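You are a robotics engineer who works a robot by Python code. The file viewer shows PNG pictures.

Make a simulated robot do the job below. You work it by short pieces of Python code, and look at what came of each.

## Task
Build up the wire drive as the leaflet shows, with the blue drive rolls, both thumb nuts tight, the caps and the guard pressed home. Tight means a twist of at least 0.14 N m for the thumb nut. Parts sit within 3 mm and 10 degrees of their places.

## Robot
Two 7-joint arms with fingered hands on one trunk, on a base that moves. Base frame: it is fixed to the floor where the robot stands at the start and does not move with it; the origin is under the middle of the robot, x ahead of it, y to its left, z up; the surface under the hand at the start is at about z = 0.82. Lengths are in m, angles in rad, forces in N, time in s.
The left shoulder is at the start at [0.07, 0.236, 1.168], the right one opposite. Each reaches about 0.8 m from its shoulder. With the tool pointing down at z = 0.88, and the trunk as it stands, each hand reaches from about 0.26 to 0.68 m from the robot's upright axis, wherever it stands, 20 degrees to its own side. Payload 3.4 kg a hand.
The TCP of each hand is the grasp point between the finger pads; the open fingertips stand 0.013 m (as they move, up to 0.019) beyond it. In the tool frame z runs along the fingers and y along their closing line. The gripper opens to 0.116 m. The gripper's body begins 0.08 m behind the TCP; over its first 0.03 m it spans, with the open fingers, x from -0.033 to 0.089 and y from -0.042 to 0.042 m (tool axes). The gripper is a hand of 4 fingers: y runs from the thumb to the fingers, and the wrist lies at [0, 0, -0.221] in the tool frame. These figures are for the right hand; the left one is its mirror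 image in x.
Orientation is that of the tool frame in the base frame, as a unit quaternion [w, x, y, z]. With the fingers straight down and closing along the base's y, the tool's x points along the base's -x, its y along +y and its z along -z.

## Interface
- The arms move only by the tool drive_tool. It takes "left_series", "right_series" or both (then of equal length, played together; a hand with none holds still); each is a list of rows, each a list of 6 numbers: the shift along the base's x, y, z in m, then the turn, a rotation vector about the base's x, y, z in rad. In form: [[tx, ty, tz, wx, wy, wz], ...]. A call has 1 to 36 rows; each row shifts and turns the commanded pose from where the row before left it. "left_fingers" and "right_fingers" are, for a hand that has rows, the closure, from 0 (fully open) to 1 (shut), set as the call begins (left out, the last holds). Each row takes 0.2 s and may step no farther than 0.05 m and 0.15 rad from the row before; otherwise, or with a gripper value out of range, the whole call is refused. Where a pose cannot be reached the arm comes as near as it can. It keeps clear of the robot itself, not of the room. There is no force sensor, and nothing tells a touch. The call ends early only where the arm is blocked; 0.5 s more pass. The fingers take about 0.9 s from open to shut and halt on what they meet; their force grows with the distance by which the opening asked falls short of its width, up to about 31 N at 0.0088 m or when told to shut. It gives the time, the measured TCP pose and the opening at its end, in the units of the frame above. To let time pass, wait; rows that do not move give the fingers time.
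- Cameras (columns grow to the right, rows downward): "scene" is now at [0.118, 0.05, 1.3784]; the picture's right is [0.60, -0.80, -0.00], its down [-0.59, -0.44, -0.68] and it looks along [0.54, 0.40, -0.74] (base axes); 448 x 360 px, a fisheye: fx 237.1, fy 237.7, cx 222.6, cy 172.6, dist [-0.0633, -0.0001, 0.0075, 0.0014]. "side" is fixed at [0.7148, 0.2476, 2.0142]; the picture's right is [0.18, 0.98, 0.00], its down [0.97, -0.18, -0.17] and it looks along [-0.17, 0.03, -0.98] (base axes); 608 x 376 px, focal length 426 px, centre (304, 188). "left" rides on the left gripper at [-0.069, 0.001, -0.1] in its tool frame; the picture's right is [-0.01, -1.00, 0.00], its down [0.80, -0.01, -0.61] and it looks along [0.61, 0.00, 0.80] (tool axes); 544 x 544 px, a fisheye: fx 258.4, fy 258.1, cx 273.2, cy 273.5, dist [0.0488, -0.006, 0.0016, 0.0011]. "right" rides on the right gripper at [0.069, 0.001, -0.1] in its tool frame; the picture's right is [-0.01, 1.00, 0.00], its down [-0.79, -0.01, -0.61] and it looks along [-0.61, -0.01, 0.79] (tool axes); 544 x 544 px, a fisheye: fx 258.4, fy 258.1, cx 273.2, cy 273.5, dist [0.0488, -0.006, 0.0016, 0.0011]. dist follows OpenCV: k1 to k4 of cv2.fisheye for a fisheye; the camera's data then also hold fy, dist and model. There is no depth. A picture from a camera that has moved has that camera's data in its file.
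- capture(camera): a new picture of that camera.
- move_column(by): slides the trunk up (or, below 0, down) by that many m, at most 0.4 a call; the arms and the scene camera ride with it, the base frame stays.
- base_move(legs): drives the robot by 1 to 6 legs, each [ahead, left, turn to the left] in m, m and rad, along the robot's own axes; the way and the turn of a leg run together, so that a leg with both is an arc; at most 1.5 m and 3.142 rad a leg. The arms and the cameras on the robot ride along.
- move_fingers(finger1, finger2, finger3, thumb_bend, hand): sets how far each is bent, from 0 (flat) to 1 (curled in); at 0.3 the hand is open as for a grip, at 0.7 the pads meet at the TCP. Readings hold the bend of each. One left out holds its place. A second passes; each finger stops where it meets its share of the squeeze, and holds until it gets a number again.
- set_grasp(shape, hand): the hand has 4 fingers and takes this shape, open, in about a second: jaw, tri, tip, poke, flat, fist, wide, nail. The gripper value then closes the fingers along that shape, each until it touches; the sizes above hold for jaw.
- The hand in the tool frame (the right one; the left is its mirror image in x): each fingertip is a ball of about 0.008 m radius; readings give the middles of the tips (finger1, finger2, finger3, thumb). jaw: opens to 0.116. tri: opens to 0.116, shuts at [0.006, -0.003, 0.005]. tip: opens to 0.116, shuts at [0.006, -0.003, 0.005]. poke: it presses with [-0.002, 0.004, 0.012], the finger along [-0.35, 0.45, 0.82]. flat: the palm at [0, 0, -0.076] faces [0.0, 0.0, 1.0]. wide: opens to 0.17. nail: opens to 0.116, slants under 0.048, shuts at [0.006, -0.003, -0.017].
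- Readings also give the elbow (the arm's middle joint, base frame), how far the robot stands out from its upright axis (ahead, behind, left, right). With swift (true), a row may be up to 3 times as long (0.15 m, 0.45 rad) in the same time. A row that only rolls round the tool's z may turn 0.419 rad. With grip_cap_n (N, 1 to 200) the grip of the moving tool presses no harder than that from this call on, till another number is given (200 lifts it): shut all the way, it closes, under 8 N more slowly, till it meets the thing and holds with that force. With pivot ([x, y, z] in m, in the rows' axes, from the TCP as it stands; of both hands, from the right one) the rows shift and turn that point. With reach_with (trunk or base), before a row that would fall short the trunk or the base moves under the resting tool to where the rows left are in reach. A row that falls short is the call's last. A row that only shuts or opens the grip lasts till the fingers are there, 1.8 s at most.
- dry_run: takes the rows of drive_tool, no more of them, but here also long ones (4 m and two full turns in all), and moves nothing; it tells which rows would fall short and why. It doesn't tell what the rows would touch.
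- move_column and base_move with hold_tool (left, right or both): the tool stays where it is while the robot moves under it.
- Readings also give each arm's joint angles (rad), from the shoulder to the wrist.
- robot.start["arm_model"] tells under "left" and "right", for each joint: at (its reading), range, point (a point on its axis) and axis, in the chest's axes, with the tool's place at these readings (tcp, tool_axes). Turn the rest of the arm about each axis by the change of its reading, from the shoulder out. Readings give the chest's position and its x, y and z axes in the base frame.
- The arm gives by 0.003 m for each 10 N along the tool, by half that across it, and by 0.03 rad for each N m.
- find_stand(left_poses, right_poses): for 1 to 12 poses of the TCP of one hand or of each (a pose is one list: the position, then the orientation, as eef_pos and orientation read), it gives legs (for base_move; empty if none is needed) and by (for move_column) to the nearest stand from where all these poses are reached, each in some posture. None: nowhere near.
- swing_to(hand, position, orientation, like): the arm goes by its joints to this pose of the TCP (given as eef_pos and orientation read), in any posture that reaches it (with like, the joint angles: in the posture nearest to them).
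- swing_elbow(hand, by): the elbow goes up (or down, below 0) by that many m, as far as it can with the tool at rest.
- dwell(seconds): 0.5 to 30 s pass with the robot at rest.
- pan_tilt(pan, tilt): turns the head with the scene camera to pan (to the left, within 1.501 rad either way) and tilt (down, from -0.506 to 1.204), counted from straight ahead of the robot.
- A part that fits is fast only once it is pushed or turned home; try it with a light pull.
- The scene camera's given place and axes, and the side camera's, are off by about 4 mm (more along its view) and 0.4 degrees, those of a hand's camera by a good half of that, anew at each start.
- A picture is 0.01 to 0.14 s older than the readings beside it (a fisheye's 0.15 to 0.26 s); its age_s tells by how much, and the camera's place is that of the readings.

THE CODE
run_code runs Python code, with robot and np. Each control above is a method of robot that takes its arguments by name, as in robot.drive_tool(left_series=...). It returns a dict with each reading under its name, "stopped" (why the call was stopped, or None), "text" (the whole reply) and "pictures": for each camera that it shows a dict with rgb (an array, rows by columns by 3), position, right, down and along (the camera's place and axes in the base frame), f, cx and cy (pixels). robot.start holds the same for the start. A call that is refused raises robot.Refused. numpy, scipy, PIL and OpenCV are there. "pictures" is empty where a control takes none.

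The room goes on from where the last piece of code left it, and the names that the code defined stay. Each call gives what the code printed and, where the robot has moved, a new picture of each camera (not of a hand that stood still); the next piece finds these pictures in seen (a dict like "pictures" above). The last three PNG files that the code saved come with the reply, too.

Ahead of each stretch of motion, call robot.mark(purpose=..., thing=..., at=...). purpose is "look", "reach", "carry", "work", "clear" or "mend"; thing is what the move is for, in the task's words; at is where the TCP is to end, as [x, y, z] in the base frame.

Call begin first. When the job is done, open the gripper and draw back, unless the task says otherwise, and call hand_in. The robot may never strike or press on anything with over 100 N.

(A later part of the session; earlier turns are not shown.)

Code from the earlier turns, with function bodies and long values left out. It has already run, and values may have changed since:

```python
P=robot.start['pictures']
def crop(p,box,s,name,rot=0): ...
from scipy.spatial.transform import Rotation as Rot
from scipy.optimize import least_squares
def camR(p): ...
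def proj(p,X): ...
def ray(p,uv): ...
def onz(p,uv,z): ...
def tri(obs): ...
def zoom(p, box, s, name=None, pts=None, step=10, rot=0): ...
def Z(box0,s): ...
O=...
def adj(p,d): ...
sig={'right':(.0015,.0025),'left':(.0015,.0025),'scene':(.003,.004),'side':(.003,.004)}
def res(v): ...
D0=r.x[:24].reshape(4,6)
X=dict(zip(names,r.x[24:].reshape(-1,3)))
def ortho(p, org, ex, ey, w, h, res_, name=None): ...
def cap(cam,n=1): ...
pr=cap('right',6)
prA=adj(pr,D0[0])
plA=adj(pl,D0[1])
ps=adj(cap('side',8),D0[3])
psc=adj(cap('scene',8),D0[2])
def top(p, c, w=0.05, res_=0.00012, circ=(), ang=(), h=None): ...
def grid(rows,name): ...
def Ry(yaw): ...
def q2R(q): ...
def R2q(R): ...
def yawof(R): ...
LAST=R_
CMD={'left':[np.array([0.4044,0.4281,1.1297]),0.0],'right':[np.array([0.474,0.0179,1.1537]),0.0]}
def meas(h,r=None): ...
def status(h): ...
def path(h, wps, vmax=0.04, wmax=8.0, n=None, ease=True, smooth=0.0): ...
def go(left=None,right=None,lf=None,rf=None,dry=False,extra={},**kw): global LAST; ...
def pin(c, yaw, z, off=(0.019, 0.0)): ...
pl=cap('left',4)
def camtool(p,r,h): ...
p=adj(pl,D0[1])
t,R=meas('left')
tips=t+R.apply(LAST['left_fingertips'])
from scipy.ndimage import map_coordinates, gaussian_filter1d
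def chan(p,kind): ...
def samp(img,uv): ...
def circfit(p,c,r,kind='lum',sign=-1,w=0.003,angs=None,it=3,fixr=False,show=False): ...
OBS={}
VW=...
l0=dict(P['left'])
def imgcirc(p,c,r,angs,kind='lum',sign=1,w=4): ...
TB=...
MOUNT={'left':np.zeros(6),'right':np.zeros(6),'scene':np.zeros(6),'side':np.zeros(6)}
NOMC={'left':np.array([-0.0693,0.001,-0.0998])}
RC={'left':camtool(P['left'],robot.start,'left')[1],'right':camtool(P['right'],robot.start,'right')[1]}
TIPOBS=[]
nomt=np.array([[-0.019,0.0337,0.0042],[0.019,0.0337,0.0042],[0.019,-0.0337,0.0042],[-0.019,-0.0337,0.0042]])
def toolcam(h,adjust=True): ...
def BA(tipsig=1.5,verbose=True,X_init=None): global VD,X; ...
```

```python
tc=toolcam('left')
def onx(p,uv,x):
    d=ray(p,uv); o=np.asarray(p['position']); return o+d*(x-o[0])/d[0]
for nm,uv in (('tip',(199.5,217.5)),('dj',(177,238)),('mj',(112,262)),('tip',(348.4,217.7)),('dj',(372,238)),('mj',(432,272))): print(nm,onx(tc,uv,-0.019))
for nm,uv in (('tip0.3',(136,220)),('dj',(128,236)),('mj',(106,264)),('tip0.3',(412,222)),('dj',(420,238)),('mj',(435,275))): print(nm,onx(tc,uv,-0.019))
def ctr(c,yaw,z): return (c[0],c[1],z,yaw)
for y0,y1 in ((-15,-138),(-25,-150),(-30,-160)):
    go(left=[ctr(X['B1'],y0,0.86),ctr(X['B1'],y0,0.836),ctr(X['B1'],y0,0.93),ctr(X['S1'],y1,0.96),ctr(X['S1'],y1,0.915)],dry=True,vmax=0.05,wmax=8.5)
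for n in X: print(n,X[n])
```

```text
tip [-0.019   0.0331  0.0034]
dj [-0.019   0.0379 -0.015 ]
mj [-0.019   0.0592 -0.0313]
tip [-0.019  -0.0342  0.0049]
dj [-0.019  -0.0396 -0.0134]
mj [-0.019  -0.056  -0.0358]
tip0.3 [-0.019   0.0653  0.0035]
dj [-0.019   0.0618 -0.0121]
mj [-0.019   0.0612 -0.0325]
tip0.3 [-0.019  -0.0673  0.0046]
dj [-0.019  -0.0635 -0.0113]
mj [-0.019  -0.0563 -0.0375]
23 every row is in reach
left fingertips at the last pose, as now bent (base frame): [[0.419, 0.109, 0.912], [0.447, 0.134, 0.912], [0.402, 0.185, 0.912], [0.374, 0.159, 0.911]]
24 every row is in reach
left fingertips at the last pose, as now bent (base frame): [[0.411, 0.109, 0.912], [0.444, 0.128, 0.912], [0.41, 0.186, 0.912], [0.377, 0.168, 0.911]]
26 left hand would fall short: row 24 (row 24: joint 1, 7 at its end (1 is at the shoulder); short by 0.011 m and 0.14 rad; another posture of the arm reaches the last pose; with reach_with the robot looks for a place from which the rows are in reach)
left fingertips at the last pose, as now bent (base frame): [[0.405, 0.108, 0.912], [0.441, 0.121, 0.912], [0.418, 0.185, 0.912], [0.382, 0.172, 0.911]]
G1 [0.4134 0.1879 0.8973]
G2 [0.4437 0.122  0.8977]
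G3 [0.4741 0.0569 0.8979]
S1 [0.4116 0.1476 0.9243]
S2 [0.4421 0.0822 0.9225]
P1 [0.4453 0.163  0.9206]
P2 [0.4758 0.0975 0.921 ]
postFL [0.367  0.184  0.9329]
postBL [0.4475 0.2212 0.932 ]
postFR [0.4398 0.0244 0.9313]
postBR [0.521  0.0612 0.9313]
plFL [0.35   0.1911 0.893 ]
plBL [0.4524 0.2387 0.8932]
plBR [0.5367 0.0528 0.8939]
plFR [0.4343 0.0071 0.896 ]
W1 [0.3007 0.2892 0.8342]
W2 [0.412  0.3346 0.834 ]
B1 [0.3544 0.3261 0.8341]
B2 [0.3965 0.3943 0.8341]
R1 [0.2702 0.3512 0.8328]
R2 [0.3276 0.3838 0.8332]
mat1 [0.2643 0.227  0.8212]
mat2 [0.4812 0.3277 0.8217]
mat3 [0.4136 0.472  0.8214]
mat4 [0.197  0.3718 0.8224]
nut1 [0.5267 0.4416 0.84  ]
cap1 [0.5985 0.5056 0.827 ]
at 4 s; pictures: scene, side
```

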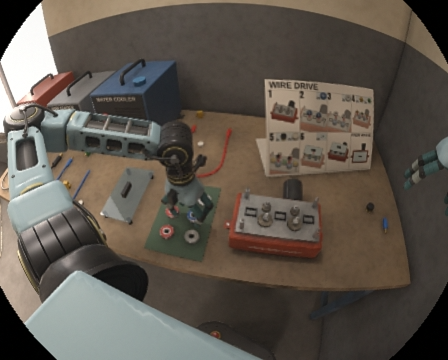

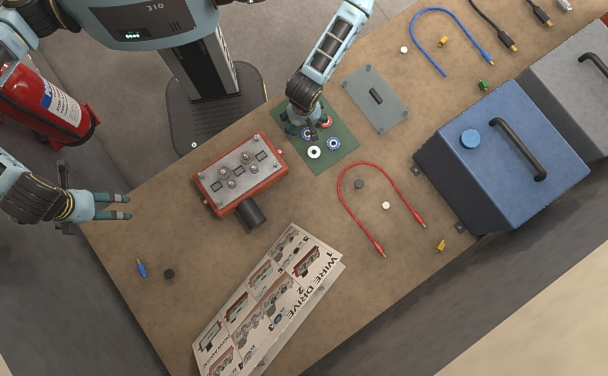

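```python
def view(h,n=4):
    p=cap(h,n); q=adj(p,MOUNT[h]); q['raw']=p; return q
def VA(vn): c,p=VW[vn]; return adj(p,MOUNT[c]+VD[vn])
pr1=view('right',8); psd=view('side',8); psc=view('scene',8)
def ctop(p,c,**k):
    o=top(p,c,**k); return o
grid([[top(p,np.r_[X[n][:2],z],circ=(0.006,),ang=(a,),w=0.04,res_=0.0001) for p,z in ((VA('r0'),0.9005),(pr1,0.9005),(psd,0.912),(psc,0.906))] for n,a in (('S1',225),('S2',145))],'a.png')
grid([[top(VA('l1'),X[n],circ=(0.008,0.0187),res_=0.00007,w=0.044,ang=(a,)) for n,a in (('B1',-14),('B2',54))]],'b.png')
```

```text
at 4 s; pictures: a.png, b.png
```

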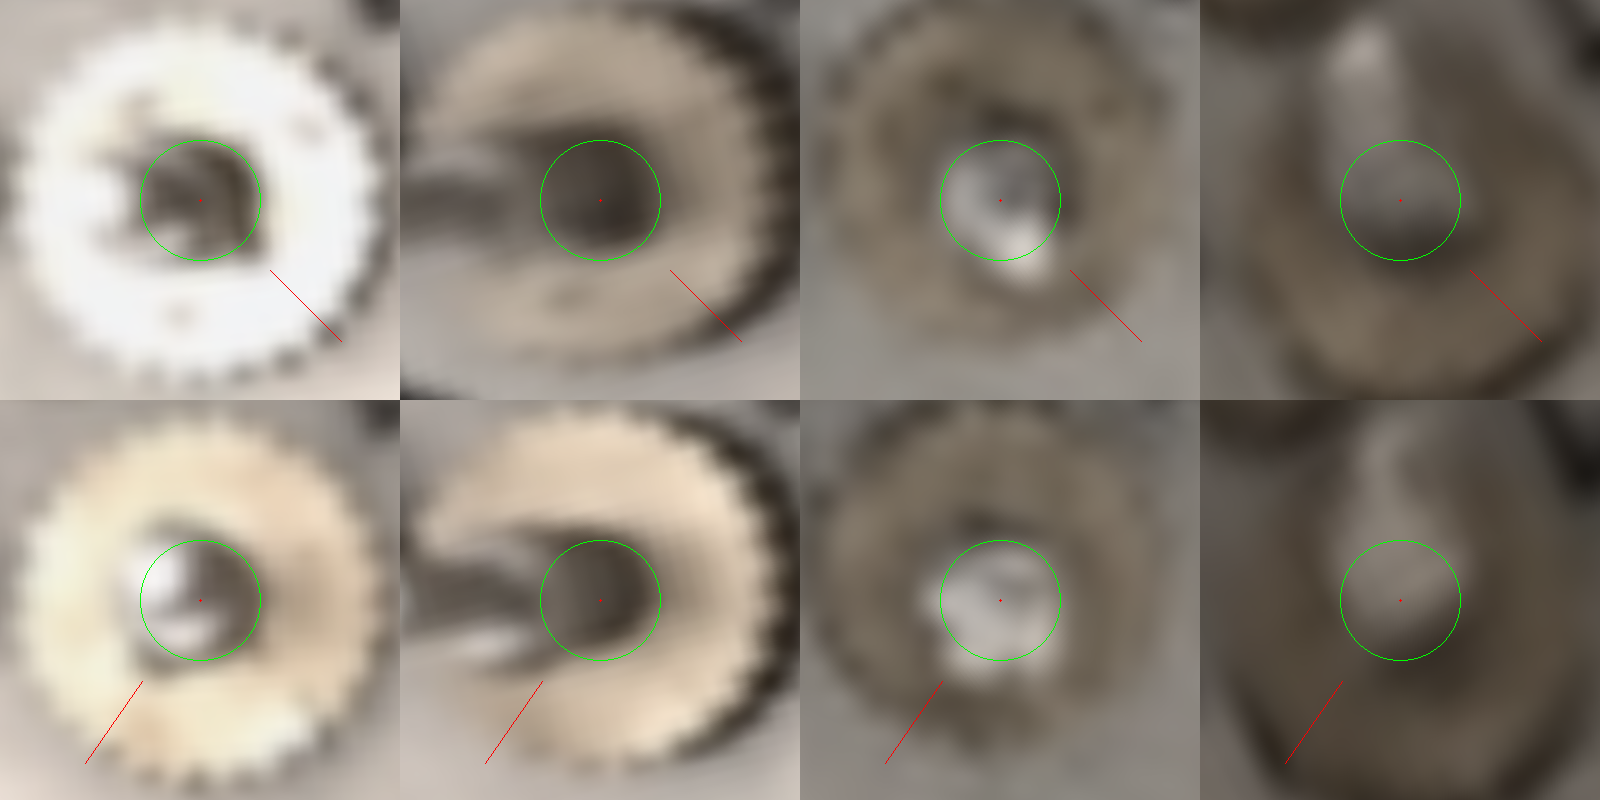

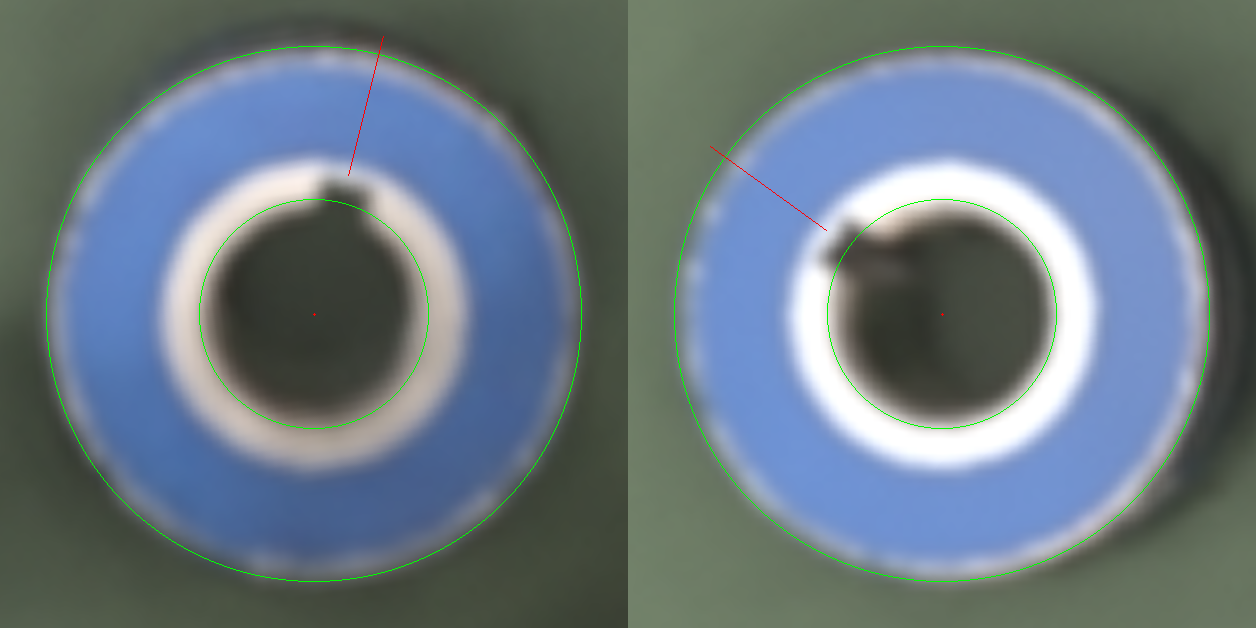

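```python
def tcp_est(h,p,r=None):
    t,R=meas(h,r); raw=p.get('raw',p); Rc=Rot.from_matrix(camR(raw)@RC[h].T)
    return np.asarray(raw['position'])-Rc.apply(NOMC[h]),Rc
NOMC['right']=np.array([0.0692,0.001,-0.1001])
print(tcp_est('left',pl)[0],meas('left')[0],CMD['left'])
ERR={'left':0.5*(tcp_est('left',pl)[0]+meas('left')[0])-CMD['left'][0]}
def cor(w,h='left'): return tuple(np.array(w[:3])-ERR[h])+(w[3],)
go(left=[cor(ctr(X['B1'],-10,0.857)),cor(ctr(X['B1'],-10,0.8375))],lf=0.72,vmax=0.012,wmax=7,smooth=0.6)
pl2=view('left'); print(tcp_est('left',pl2)[0],X['B1'])
c,r,e=circfit(pl2,X['B1'],0.0107,'R',-1); print(c,r,e)
t,R=meas('left'); tips=t+R.apply(LAST['left_fingertips']); print(tips)
zoom(pl2,(170,150,380,345),6,'a.png',pts=proj(pl2,tips))
```

```text
[0.3352 0.3197 0.8762] [0.3343 0.3204 0.8759] [array([0.3367, 0.3221, 0.875 ]), 8.0]
left t 6.2 pos [0.355  0.3274 0.8394] err mm [-1.4 -0.7  2.9] yaw -10.3 (cmd -10.0) tilt [0. 0.] w 0.0322 stopped None
   tips [[-0.019, 0.0239, 0.0043], [0.0183, 0.024, 0.0046], [0.0188, -0.0244, 0.0049], [-0.0188, -0.0234, 0.0053]] bend [0.59, 0.59, 0.59, 0.59] q [-0.709, 1.92, 0.223, 2.194, -1.651, 1.002, -0.942] chest z 1.168
[0.355  0.3264 0.8385] [0.3544 0.3261 0.8341]
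[0.3545 0.3267 0.8341] 0.010679542610202963 0.0411535377413735
[[0.378  0.3475 0.8351]
 [0.3413 0.3543 0.8348]
 [0.3321 0.3068 0.8345]
 [0.3693 0.301  0.8341]]
at 6 s; pictures: scene, left, side, a.png
```

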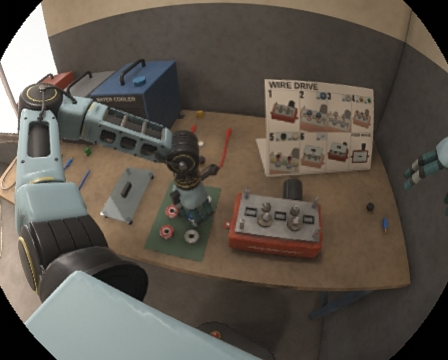

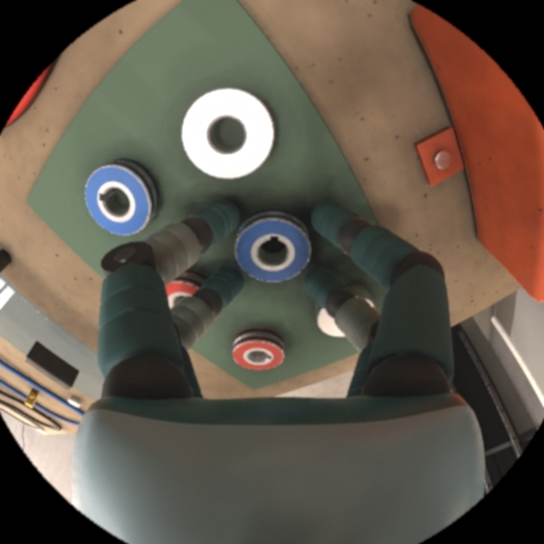

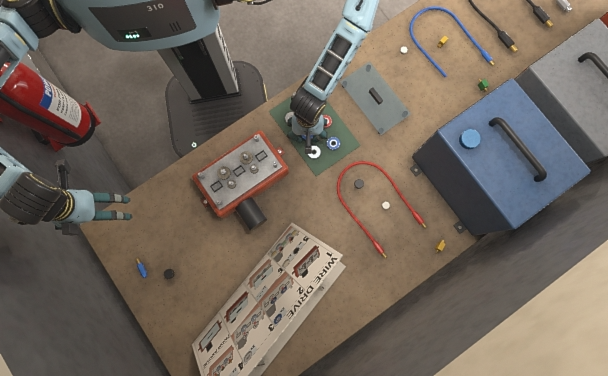

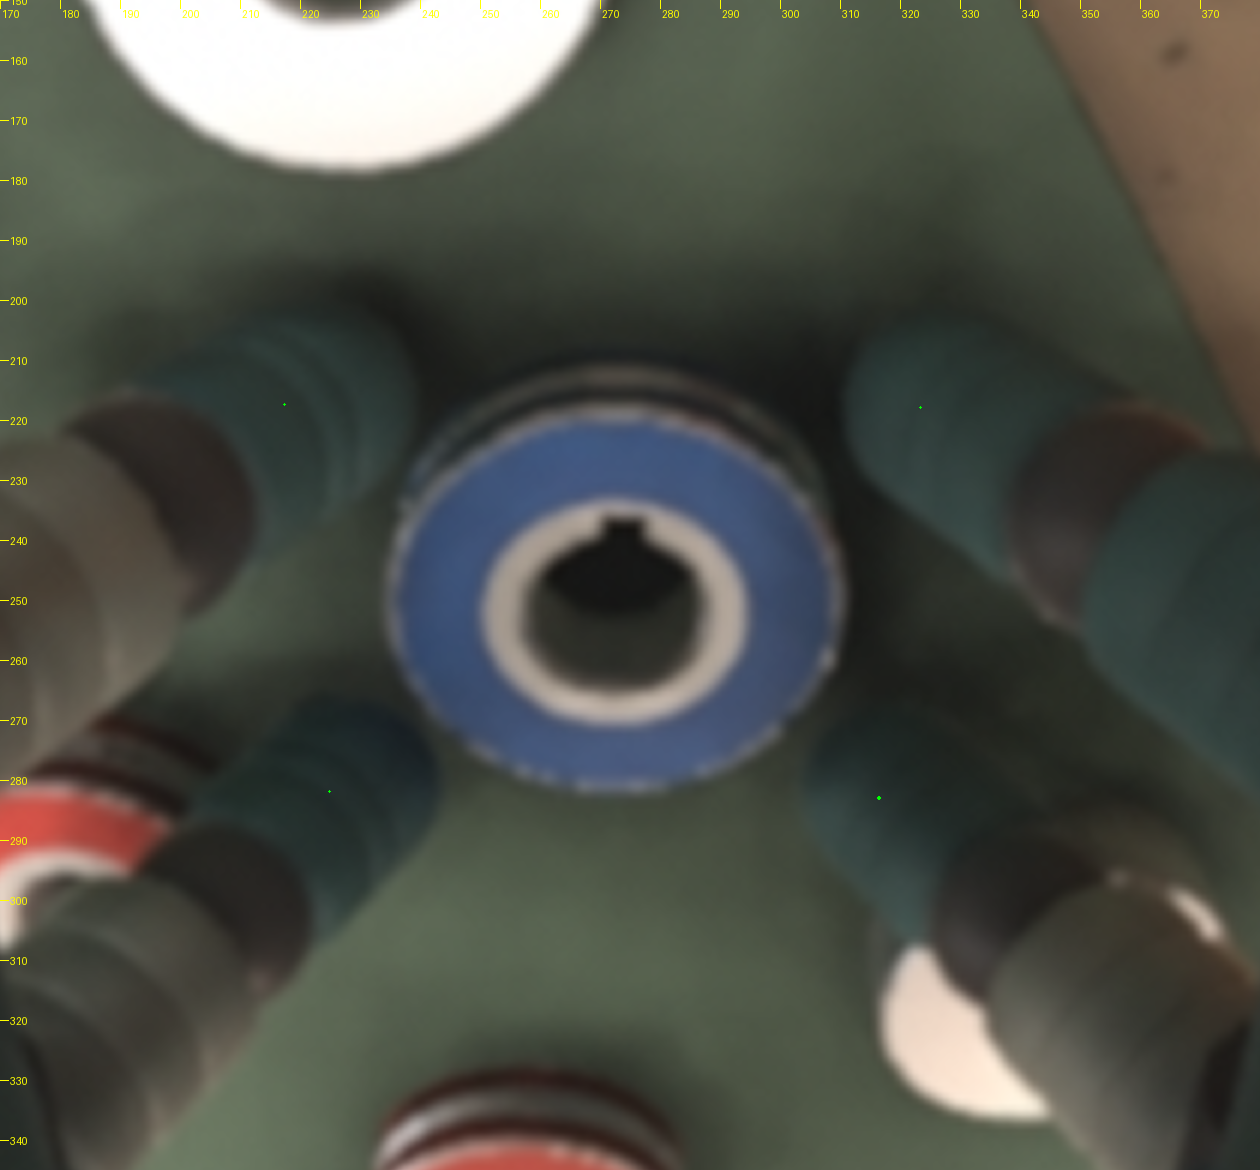

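```python
def rel(dx=0,dy=0,dz=0,dyaw=0,h='left'):
    p,y=CMD[h]; return (p[0]+dx,p[1]+dy,p[2]+dz,y+dyaw)
def grip(val,capn=None,h='left',n=1):
    global LAST
    a={h+'_series':[[0.]*6]*n,h+'_fingers':val}
    if capn: a['grip_cap_n']=capn
    LAST=robot.drive_tool(**a); status(h); return LAST
def addview(name,h,p,obs):
    VW[name]=(h,p['raw']); OBS[name]={k:np.asarray(v) for k,v in obs.items()}
ob={}
for n in ('B1','B2','W2'):
    c,r,e=circfit(pl2,X[n],0.0107 if n[0]=='B' else 0.0183,'R' if n[0]=='B' else 'lum',-1); ob[n]=proj(pl2,c); print(n,c,r)
addview('l2','left',pl2,ob)
go(left=[rel(-0.0004,0,-0.004)])
grip(1.0,14)
pl3=view('left'); print(tcp_est('left',pl3)[0])
c,r,e=circfit(pl3,X['B1'],0.0107,'R',-1); print(c,r,e)
zoom(pl3,(170,150,380,345),6,'a.png')
```

```text
B1 [0.3545 0.3267 0.8341] 0.010679542610202963
B2 [0.3966 0.3947 0.8341] 0.01061830331090075
W2 [0.4121 0.3352 0.834 ] 0.018141976180580496
left t 7.1 pos [0.3554 0.327  0.837 ] err mm [-0.6 -1.1  4.5] yaw -10.3 (cmd -10.0) tilt [ 0.1 -0. ] w 0.0326 stopped None
   tips [[-0.019, 0.0239, 0.0043], [0.0188, 0.0243, 0.0034], [0.0186, -0.024, 0.004], [-0.0188, -0.0234, 0.0053]] bend [0.59, 0.59, 0.59, 0.59] q [-0.716, 1.922, 0.223, 2.19, -1.658, 0.995, -0.939] chest z 1.1684
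left t 8.0 pos [0.3531 0.3257 0.8376] err mm [-2.9 -2.4  5.1] yaw -10.6 (cmd -10.0) tilt [ 0.1 -0.4] w 0.02 stopped None
   tips [[-0.019, 0.0184, 0.0049], [0.018, 0.0178, 0.0046], [0.0192, -0.0166, 0.0056], [-0.0195, -0.0202, 0.0052]] bend [0.63, 0.63, 0.64, 0.63] q [-0.712, 1.915, 0.222, 2.192, -1.655, 0.993, -0.948] chest z 1.168
[0.3538 0.3267 0.837 ]
[0.3529 0.3271 0.8341] 0.010699017495052504 0.041572508236836433
at 8 s; pictures: scene, left, side, a.png
```

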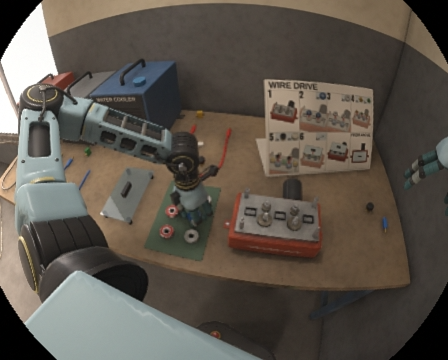

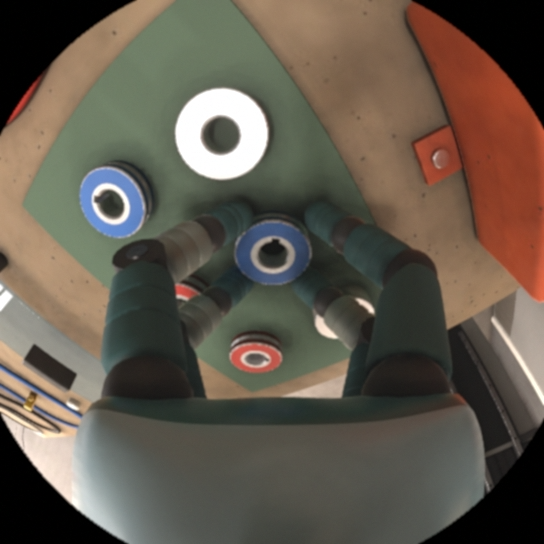

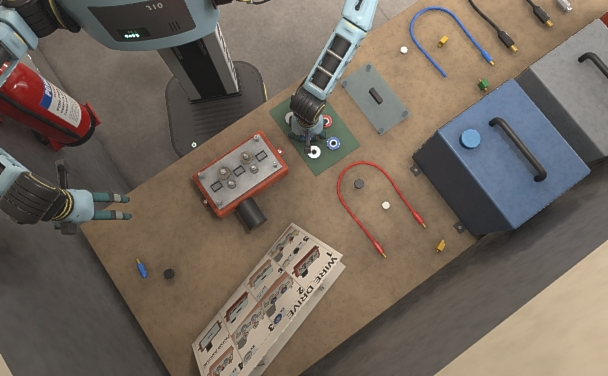

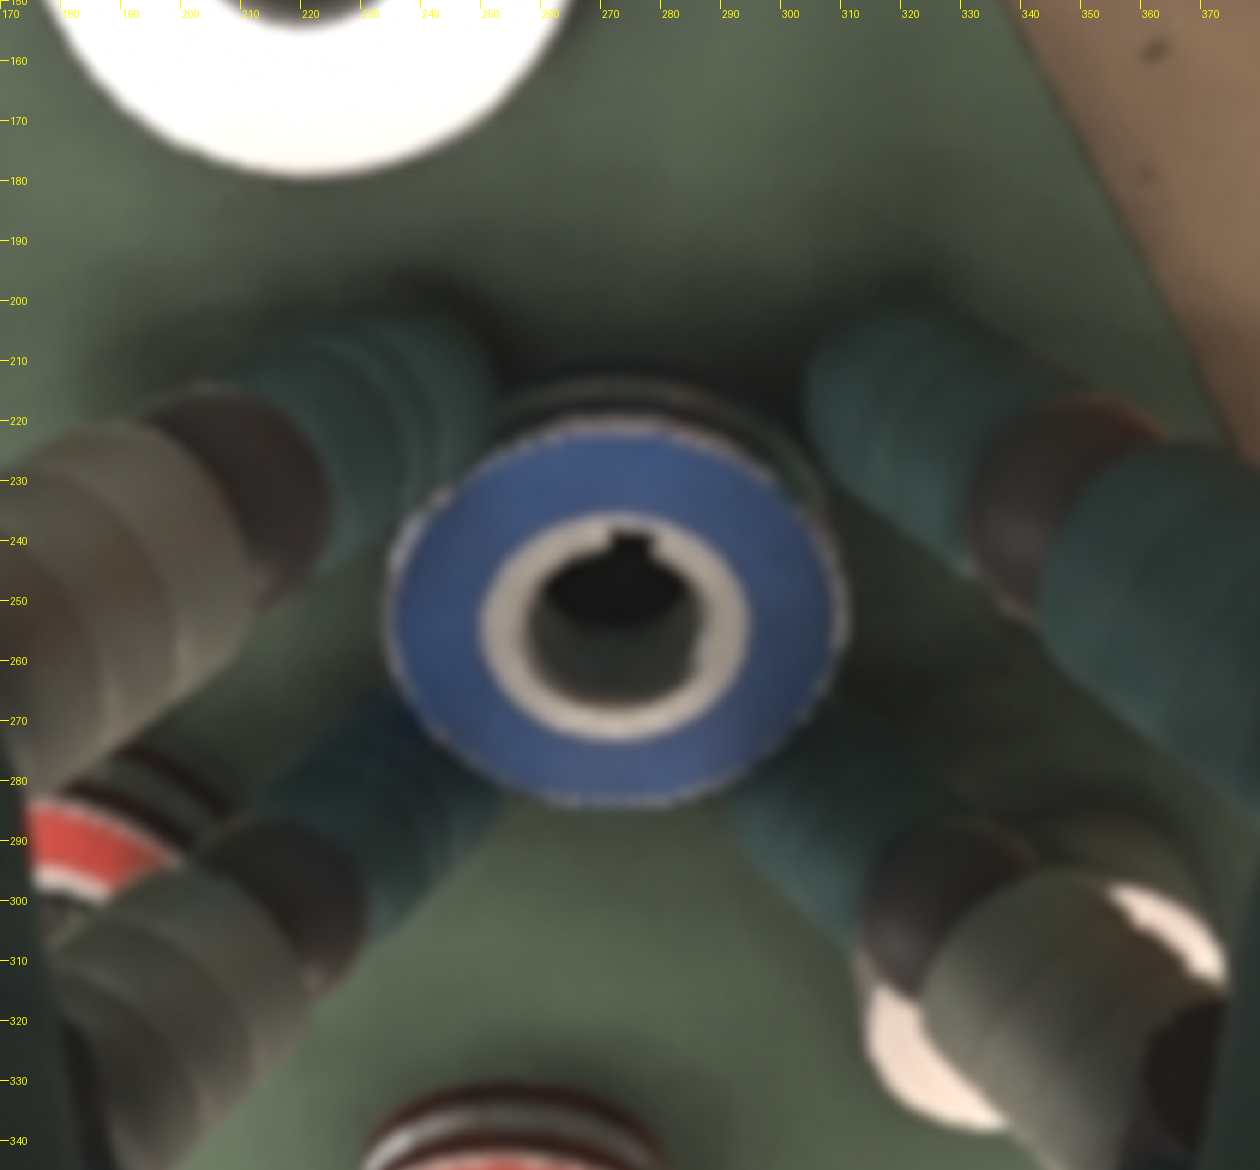

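```python
robot.mark(purpose='carry',thing='blue drive roll',at=[0.4116,0.1476,0.915])
go(left=[rel(0,0,0.012),rel(0,0,0.04)],vmax=0.01)
pl4=view('left'); print(tcp_est('left',pl4)[0])
zoom(pl4,(170,150,380,345),6,'a.png')
ob={}
for n in ('B2','W2'):
    c,r,e=circfit(pl4,X[n],0.0107 if n[0]=='B' else 0.0183,'R' if n[0]=='B' else 'lum',-1); ob[n]=proj(pl4,c); print(n,c,r)
addview('l4','left',pl4,ob)
```

```text
left t 10.0 pos [0.3561 0.3293 0.8723] err mm [ 0.1  1.2 -0.2] yaw -10.2 (cmd -10.0) tilt [-0.1 -0.1] w 0.0163 stopped None
   tips [[-0.0183, 0.016, 0.0044], [0.0189, 0.0124, 0.0046], [0.0187, -0.0131, 0.0042], [-0.0188, -0.0138, 0.0027]] bend [0.65, 0.67, 0.67, 0.65] q [-0.518, 1.852, 0.169, 2.236, -1.599, 1.134, -0.983] chest z 1.1683
[0.3549 0.3282 0.8723]
B2 [0.3963 0.3955 0.8341] 0.010615090527405058
W2 [0.4118 0.3359 0.834 ] 0.018159155025952674
at 10 s; pictures: scene, left, side, a.png
```

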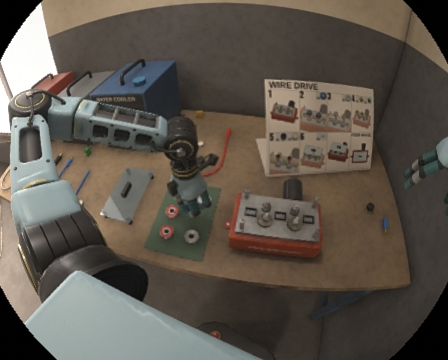

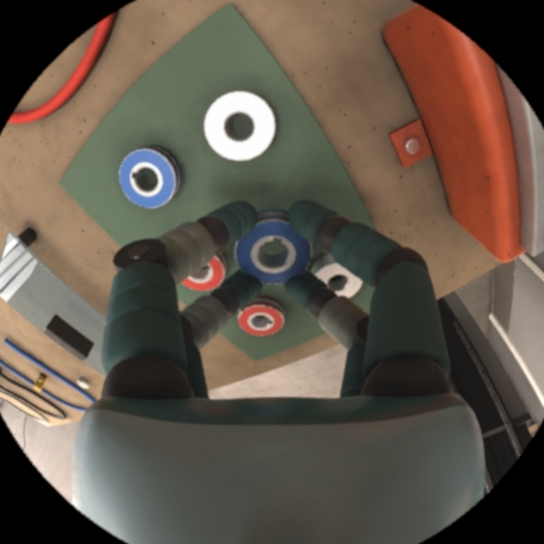

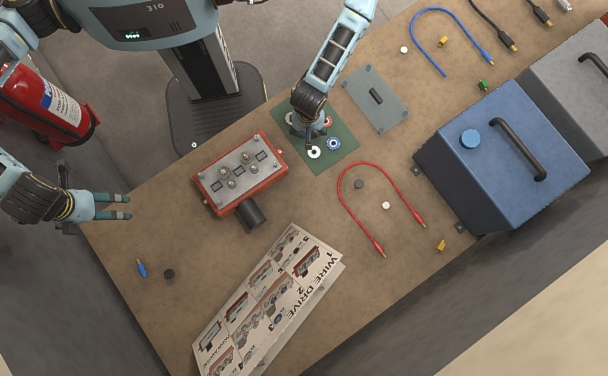

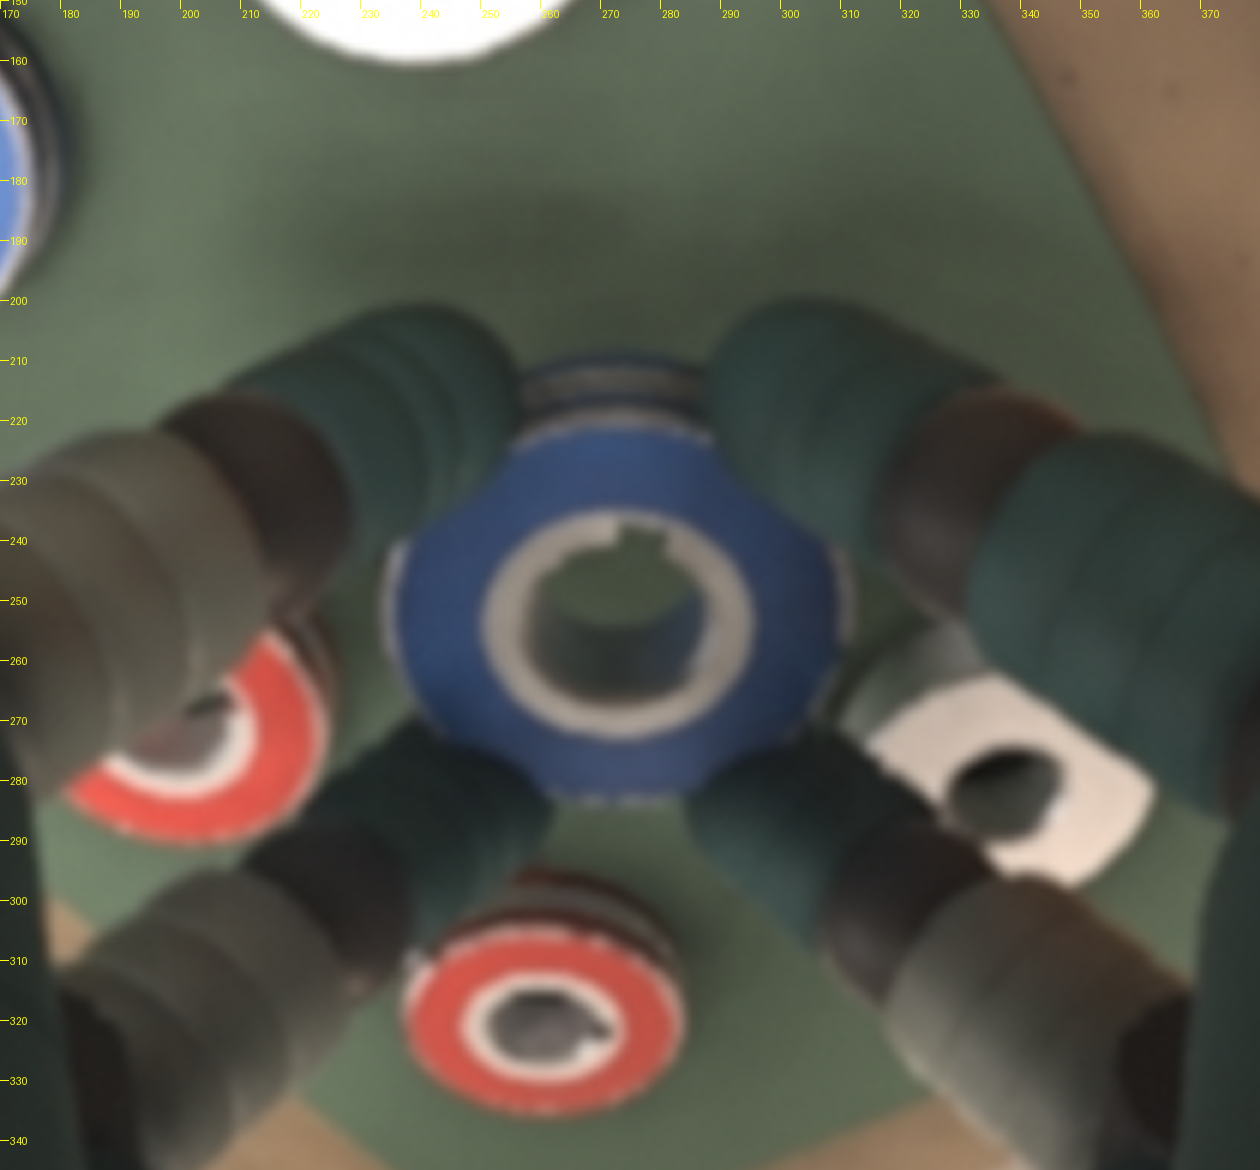

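```python
def tooled(p,h='left'):
    q=toolcam(h); q['rgb']=p['rgb']; q['f32']=p.get('f32'); return q
def held(p,c,r,kind='R',sign=-1,h='left',angs=None,w=0.003):
    q=tooled(p,h); c=np.array(c,float); o=np.asarray(q['position'])
    for k in range(3):
        c,rr,e=circfit(q,c,r,kind,sign,angs=angs,w=w); c=o+(c-o)*r/rr
    return c,e
for p in (pl2,pl3,pl4): print(held(p,[0,0,0.003],0.01065))
go(left=[(0.356,0.327,0.93,-25),(0.375,0.28,0.985,-60),(0.4116,0.1476,0.99,-138)],smooth=2.5,vmax=0.035,wmax=7.5)
pl5=view('left'); print(tcp_est('left',pl5)[0],held(pl5,[0,0,0.003],0.01065))
zoom(pl5,(100,60,460,300),4.2,'a.png',pts=proj(pl5,np.array([X[n] for n in ('S1','S2','P1','P2','G1','G2','G3','postFL','postFR','postBL','postBR')])))
```

```text
(array([0.0004, 0.0002, 0.0041]), np.float64(0.04025098567278767))
(array([0.0006, 0.0002, 0.0023]), np.float64(0.04499331989349462))
(array([-0.0005, -0.    ,  0.0011]), np.float64(0.04171810569573303))
left t 14.7 pos [0.4101 0.1475 0.9917] err mm [-1.5 -0.1  1.7] yaw -137.8 (cmd -138.0) tilt [0.1 0. ] w 0.0162 stopped None
   tips [[-0.0189, 0.015, 0.0036], [0.0192, 0.0135, 0.0041], [0.0187, -0.0131, 0.0042], [-0.0188, -0.0138, 0.0027]] bend [0.65, 0.66, 0.67, 0.65] q [-0.869, 2.435, 0.949, 2.046, -1.154, 1.244, -2.871] chest z 1.1685
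[0.4096 0.148  0.9916] (array([-0.0001,  0.0002,  0.0015]), np.float64(0.04357183802538526))
at 15 s; pictures: scene, left, side, a.png
```

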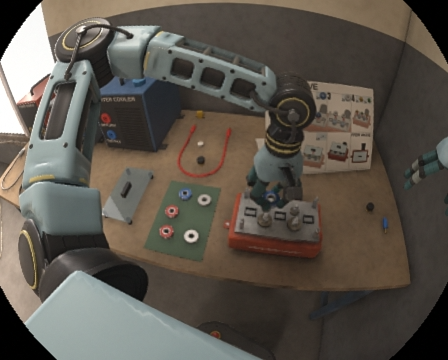

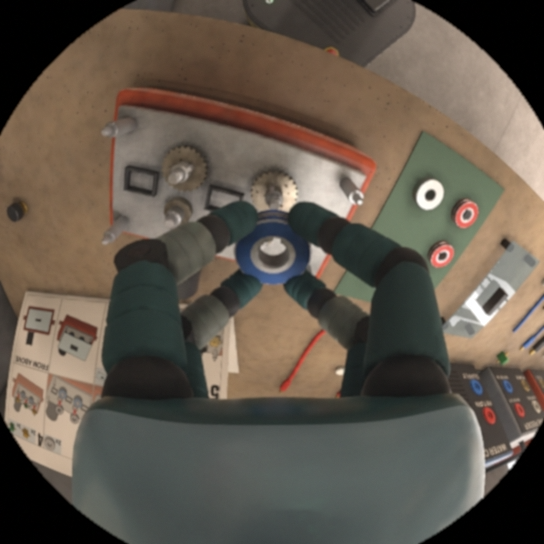

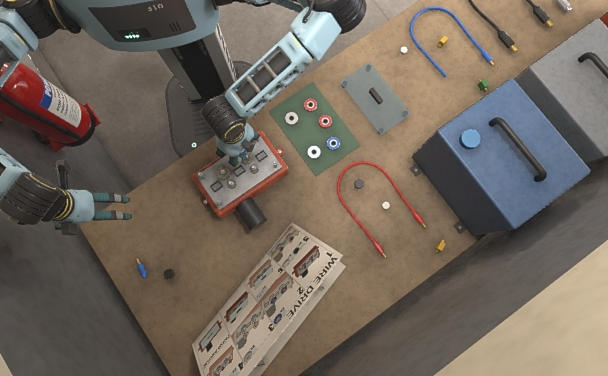

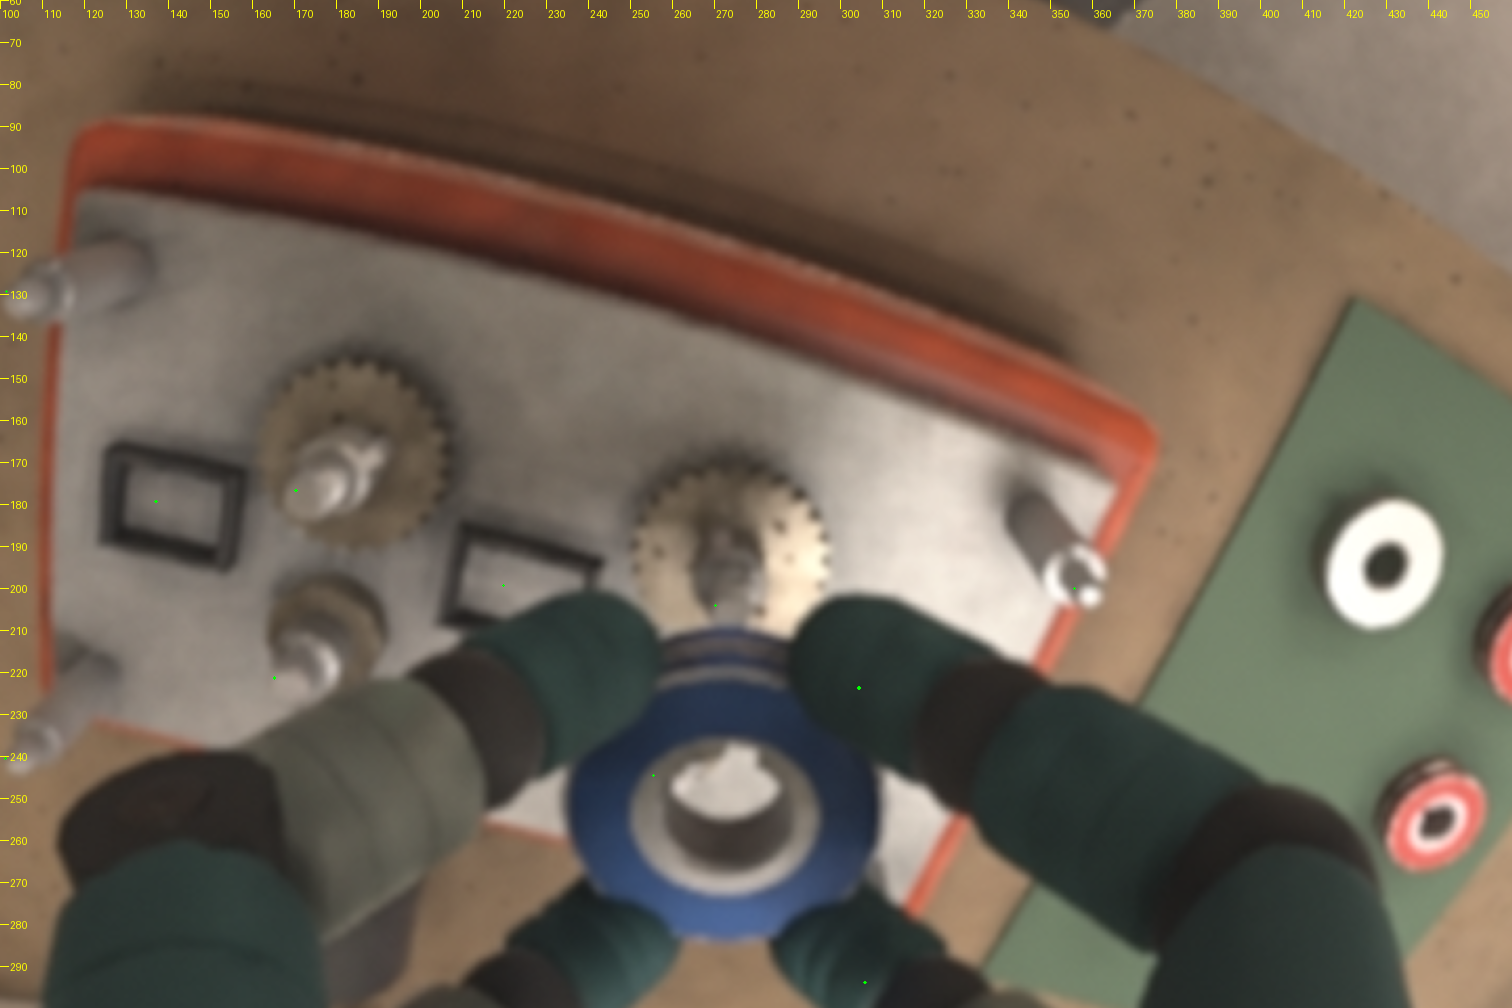

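```python
pl5=view('left',10)
def enh(I,lo=None,hi=None):
    a=np.asarray(I).astype(np.float32); lo=np.percentile(a,1) if lo is None else lo; hi=np.percentile(a,99) if hi is None else hi
    return np.clip((a-lo)/(hi-lo)*255,0,255).astype(np.uint8)
a=enh(zoom(pl5,(250,170,296,216),16,step=5)); b=enh(zoom(pl5,(158,148,204,194),16,step=5))
grid([[a,b]],'a.png')
zoom(pl5,(95,90,255,250),8,'b.png',step=10)
zoom(pl5,(320,120,500,280),7,'c.png',step=10)
```

```text
at 15 s; pictures: a.png, b.png, c.png
```

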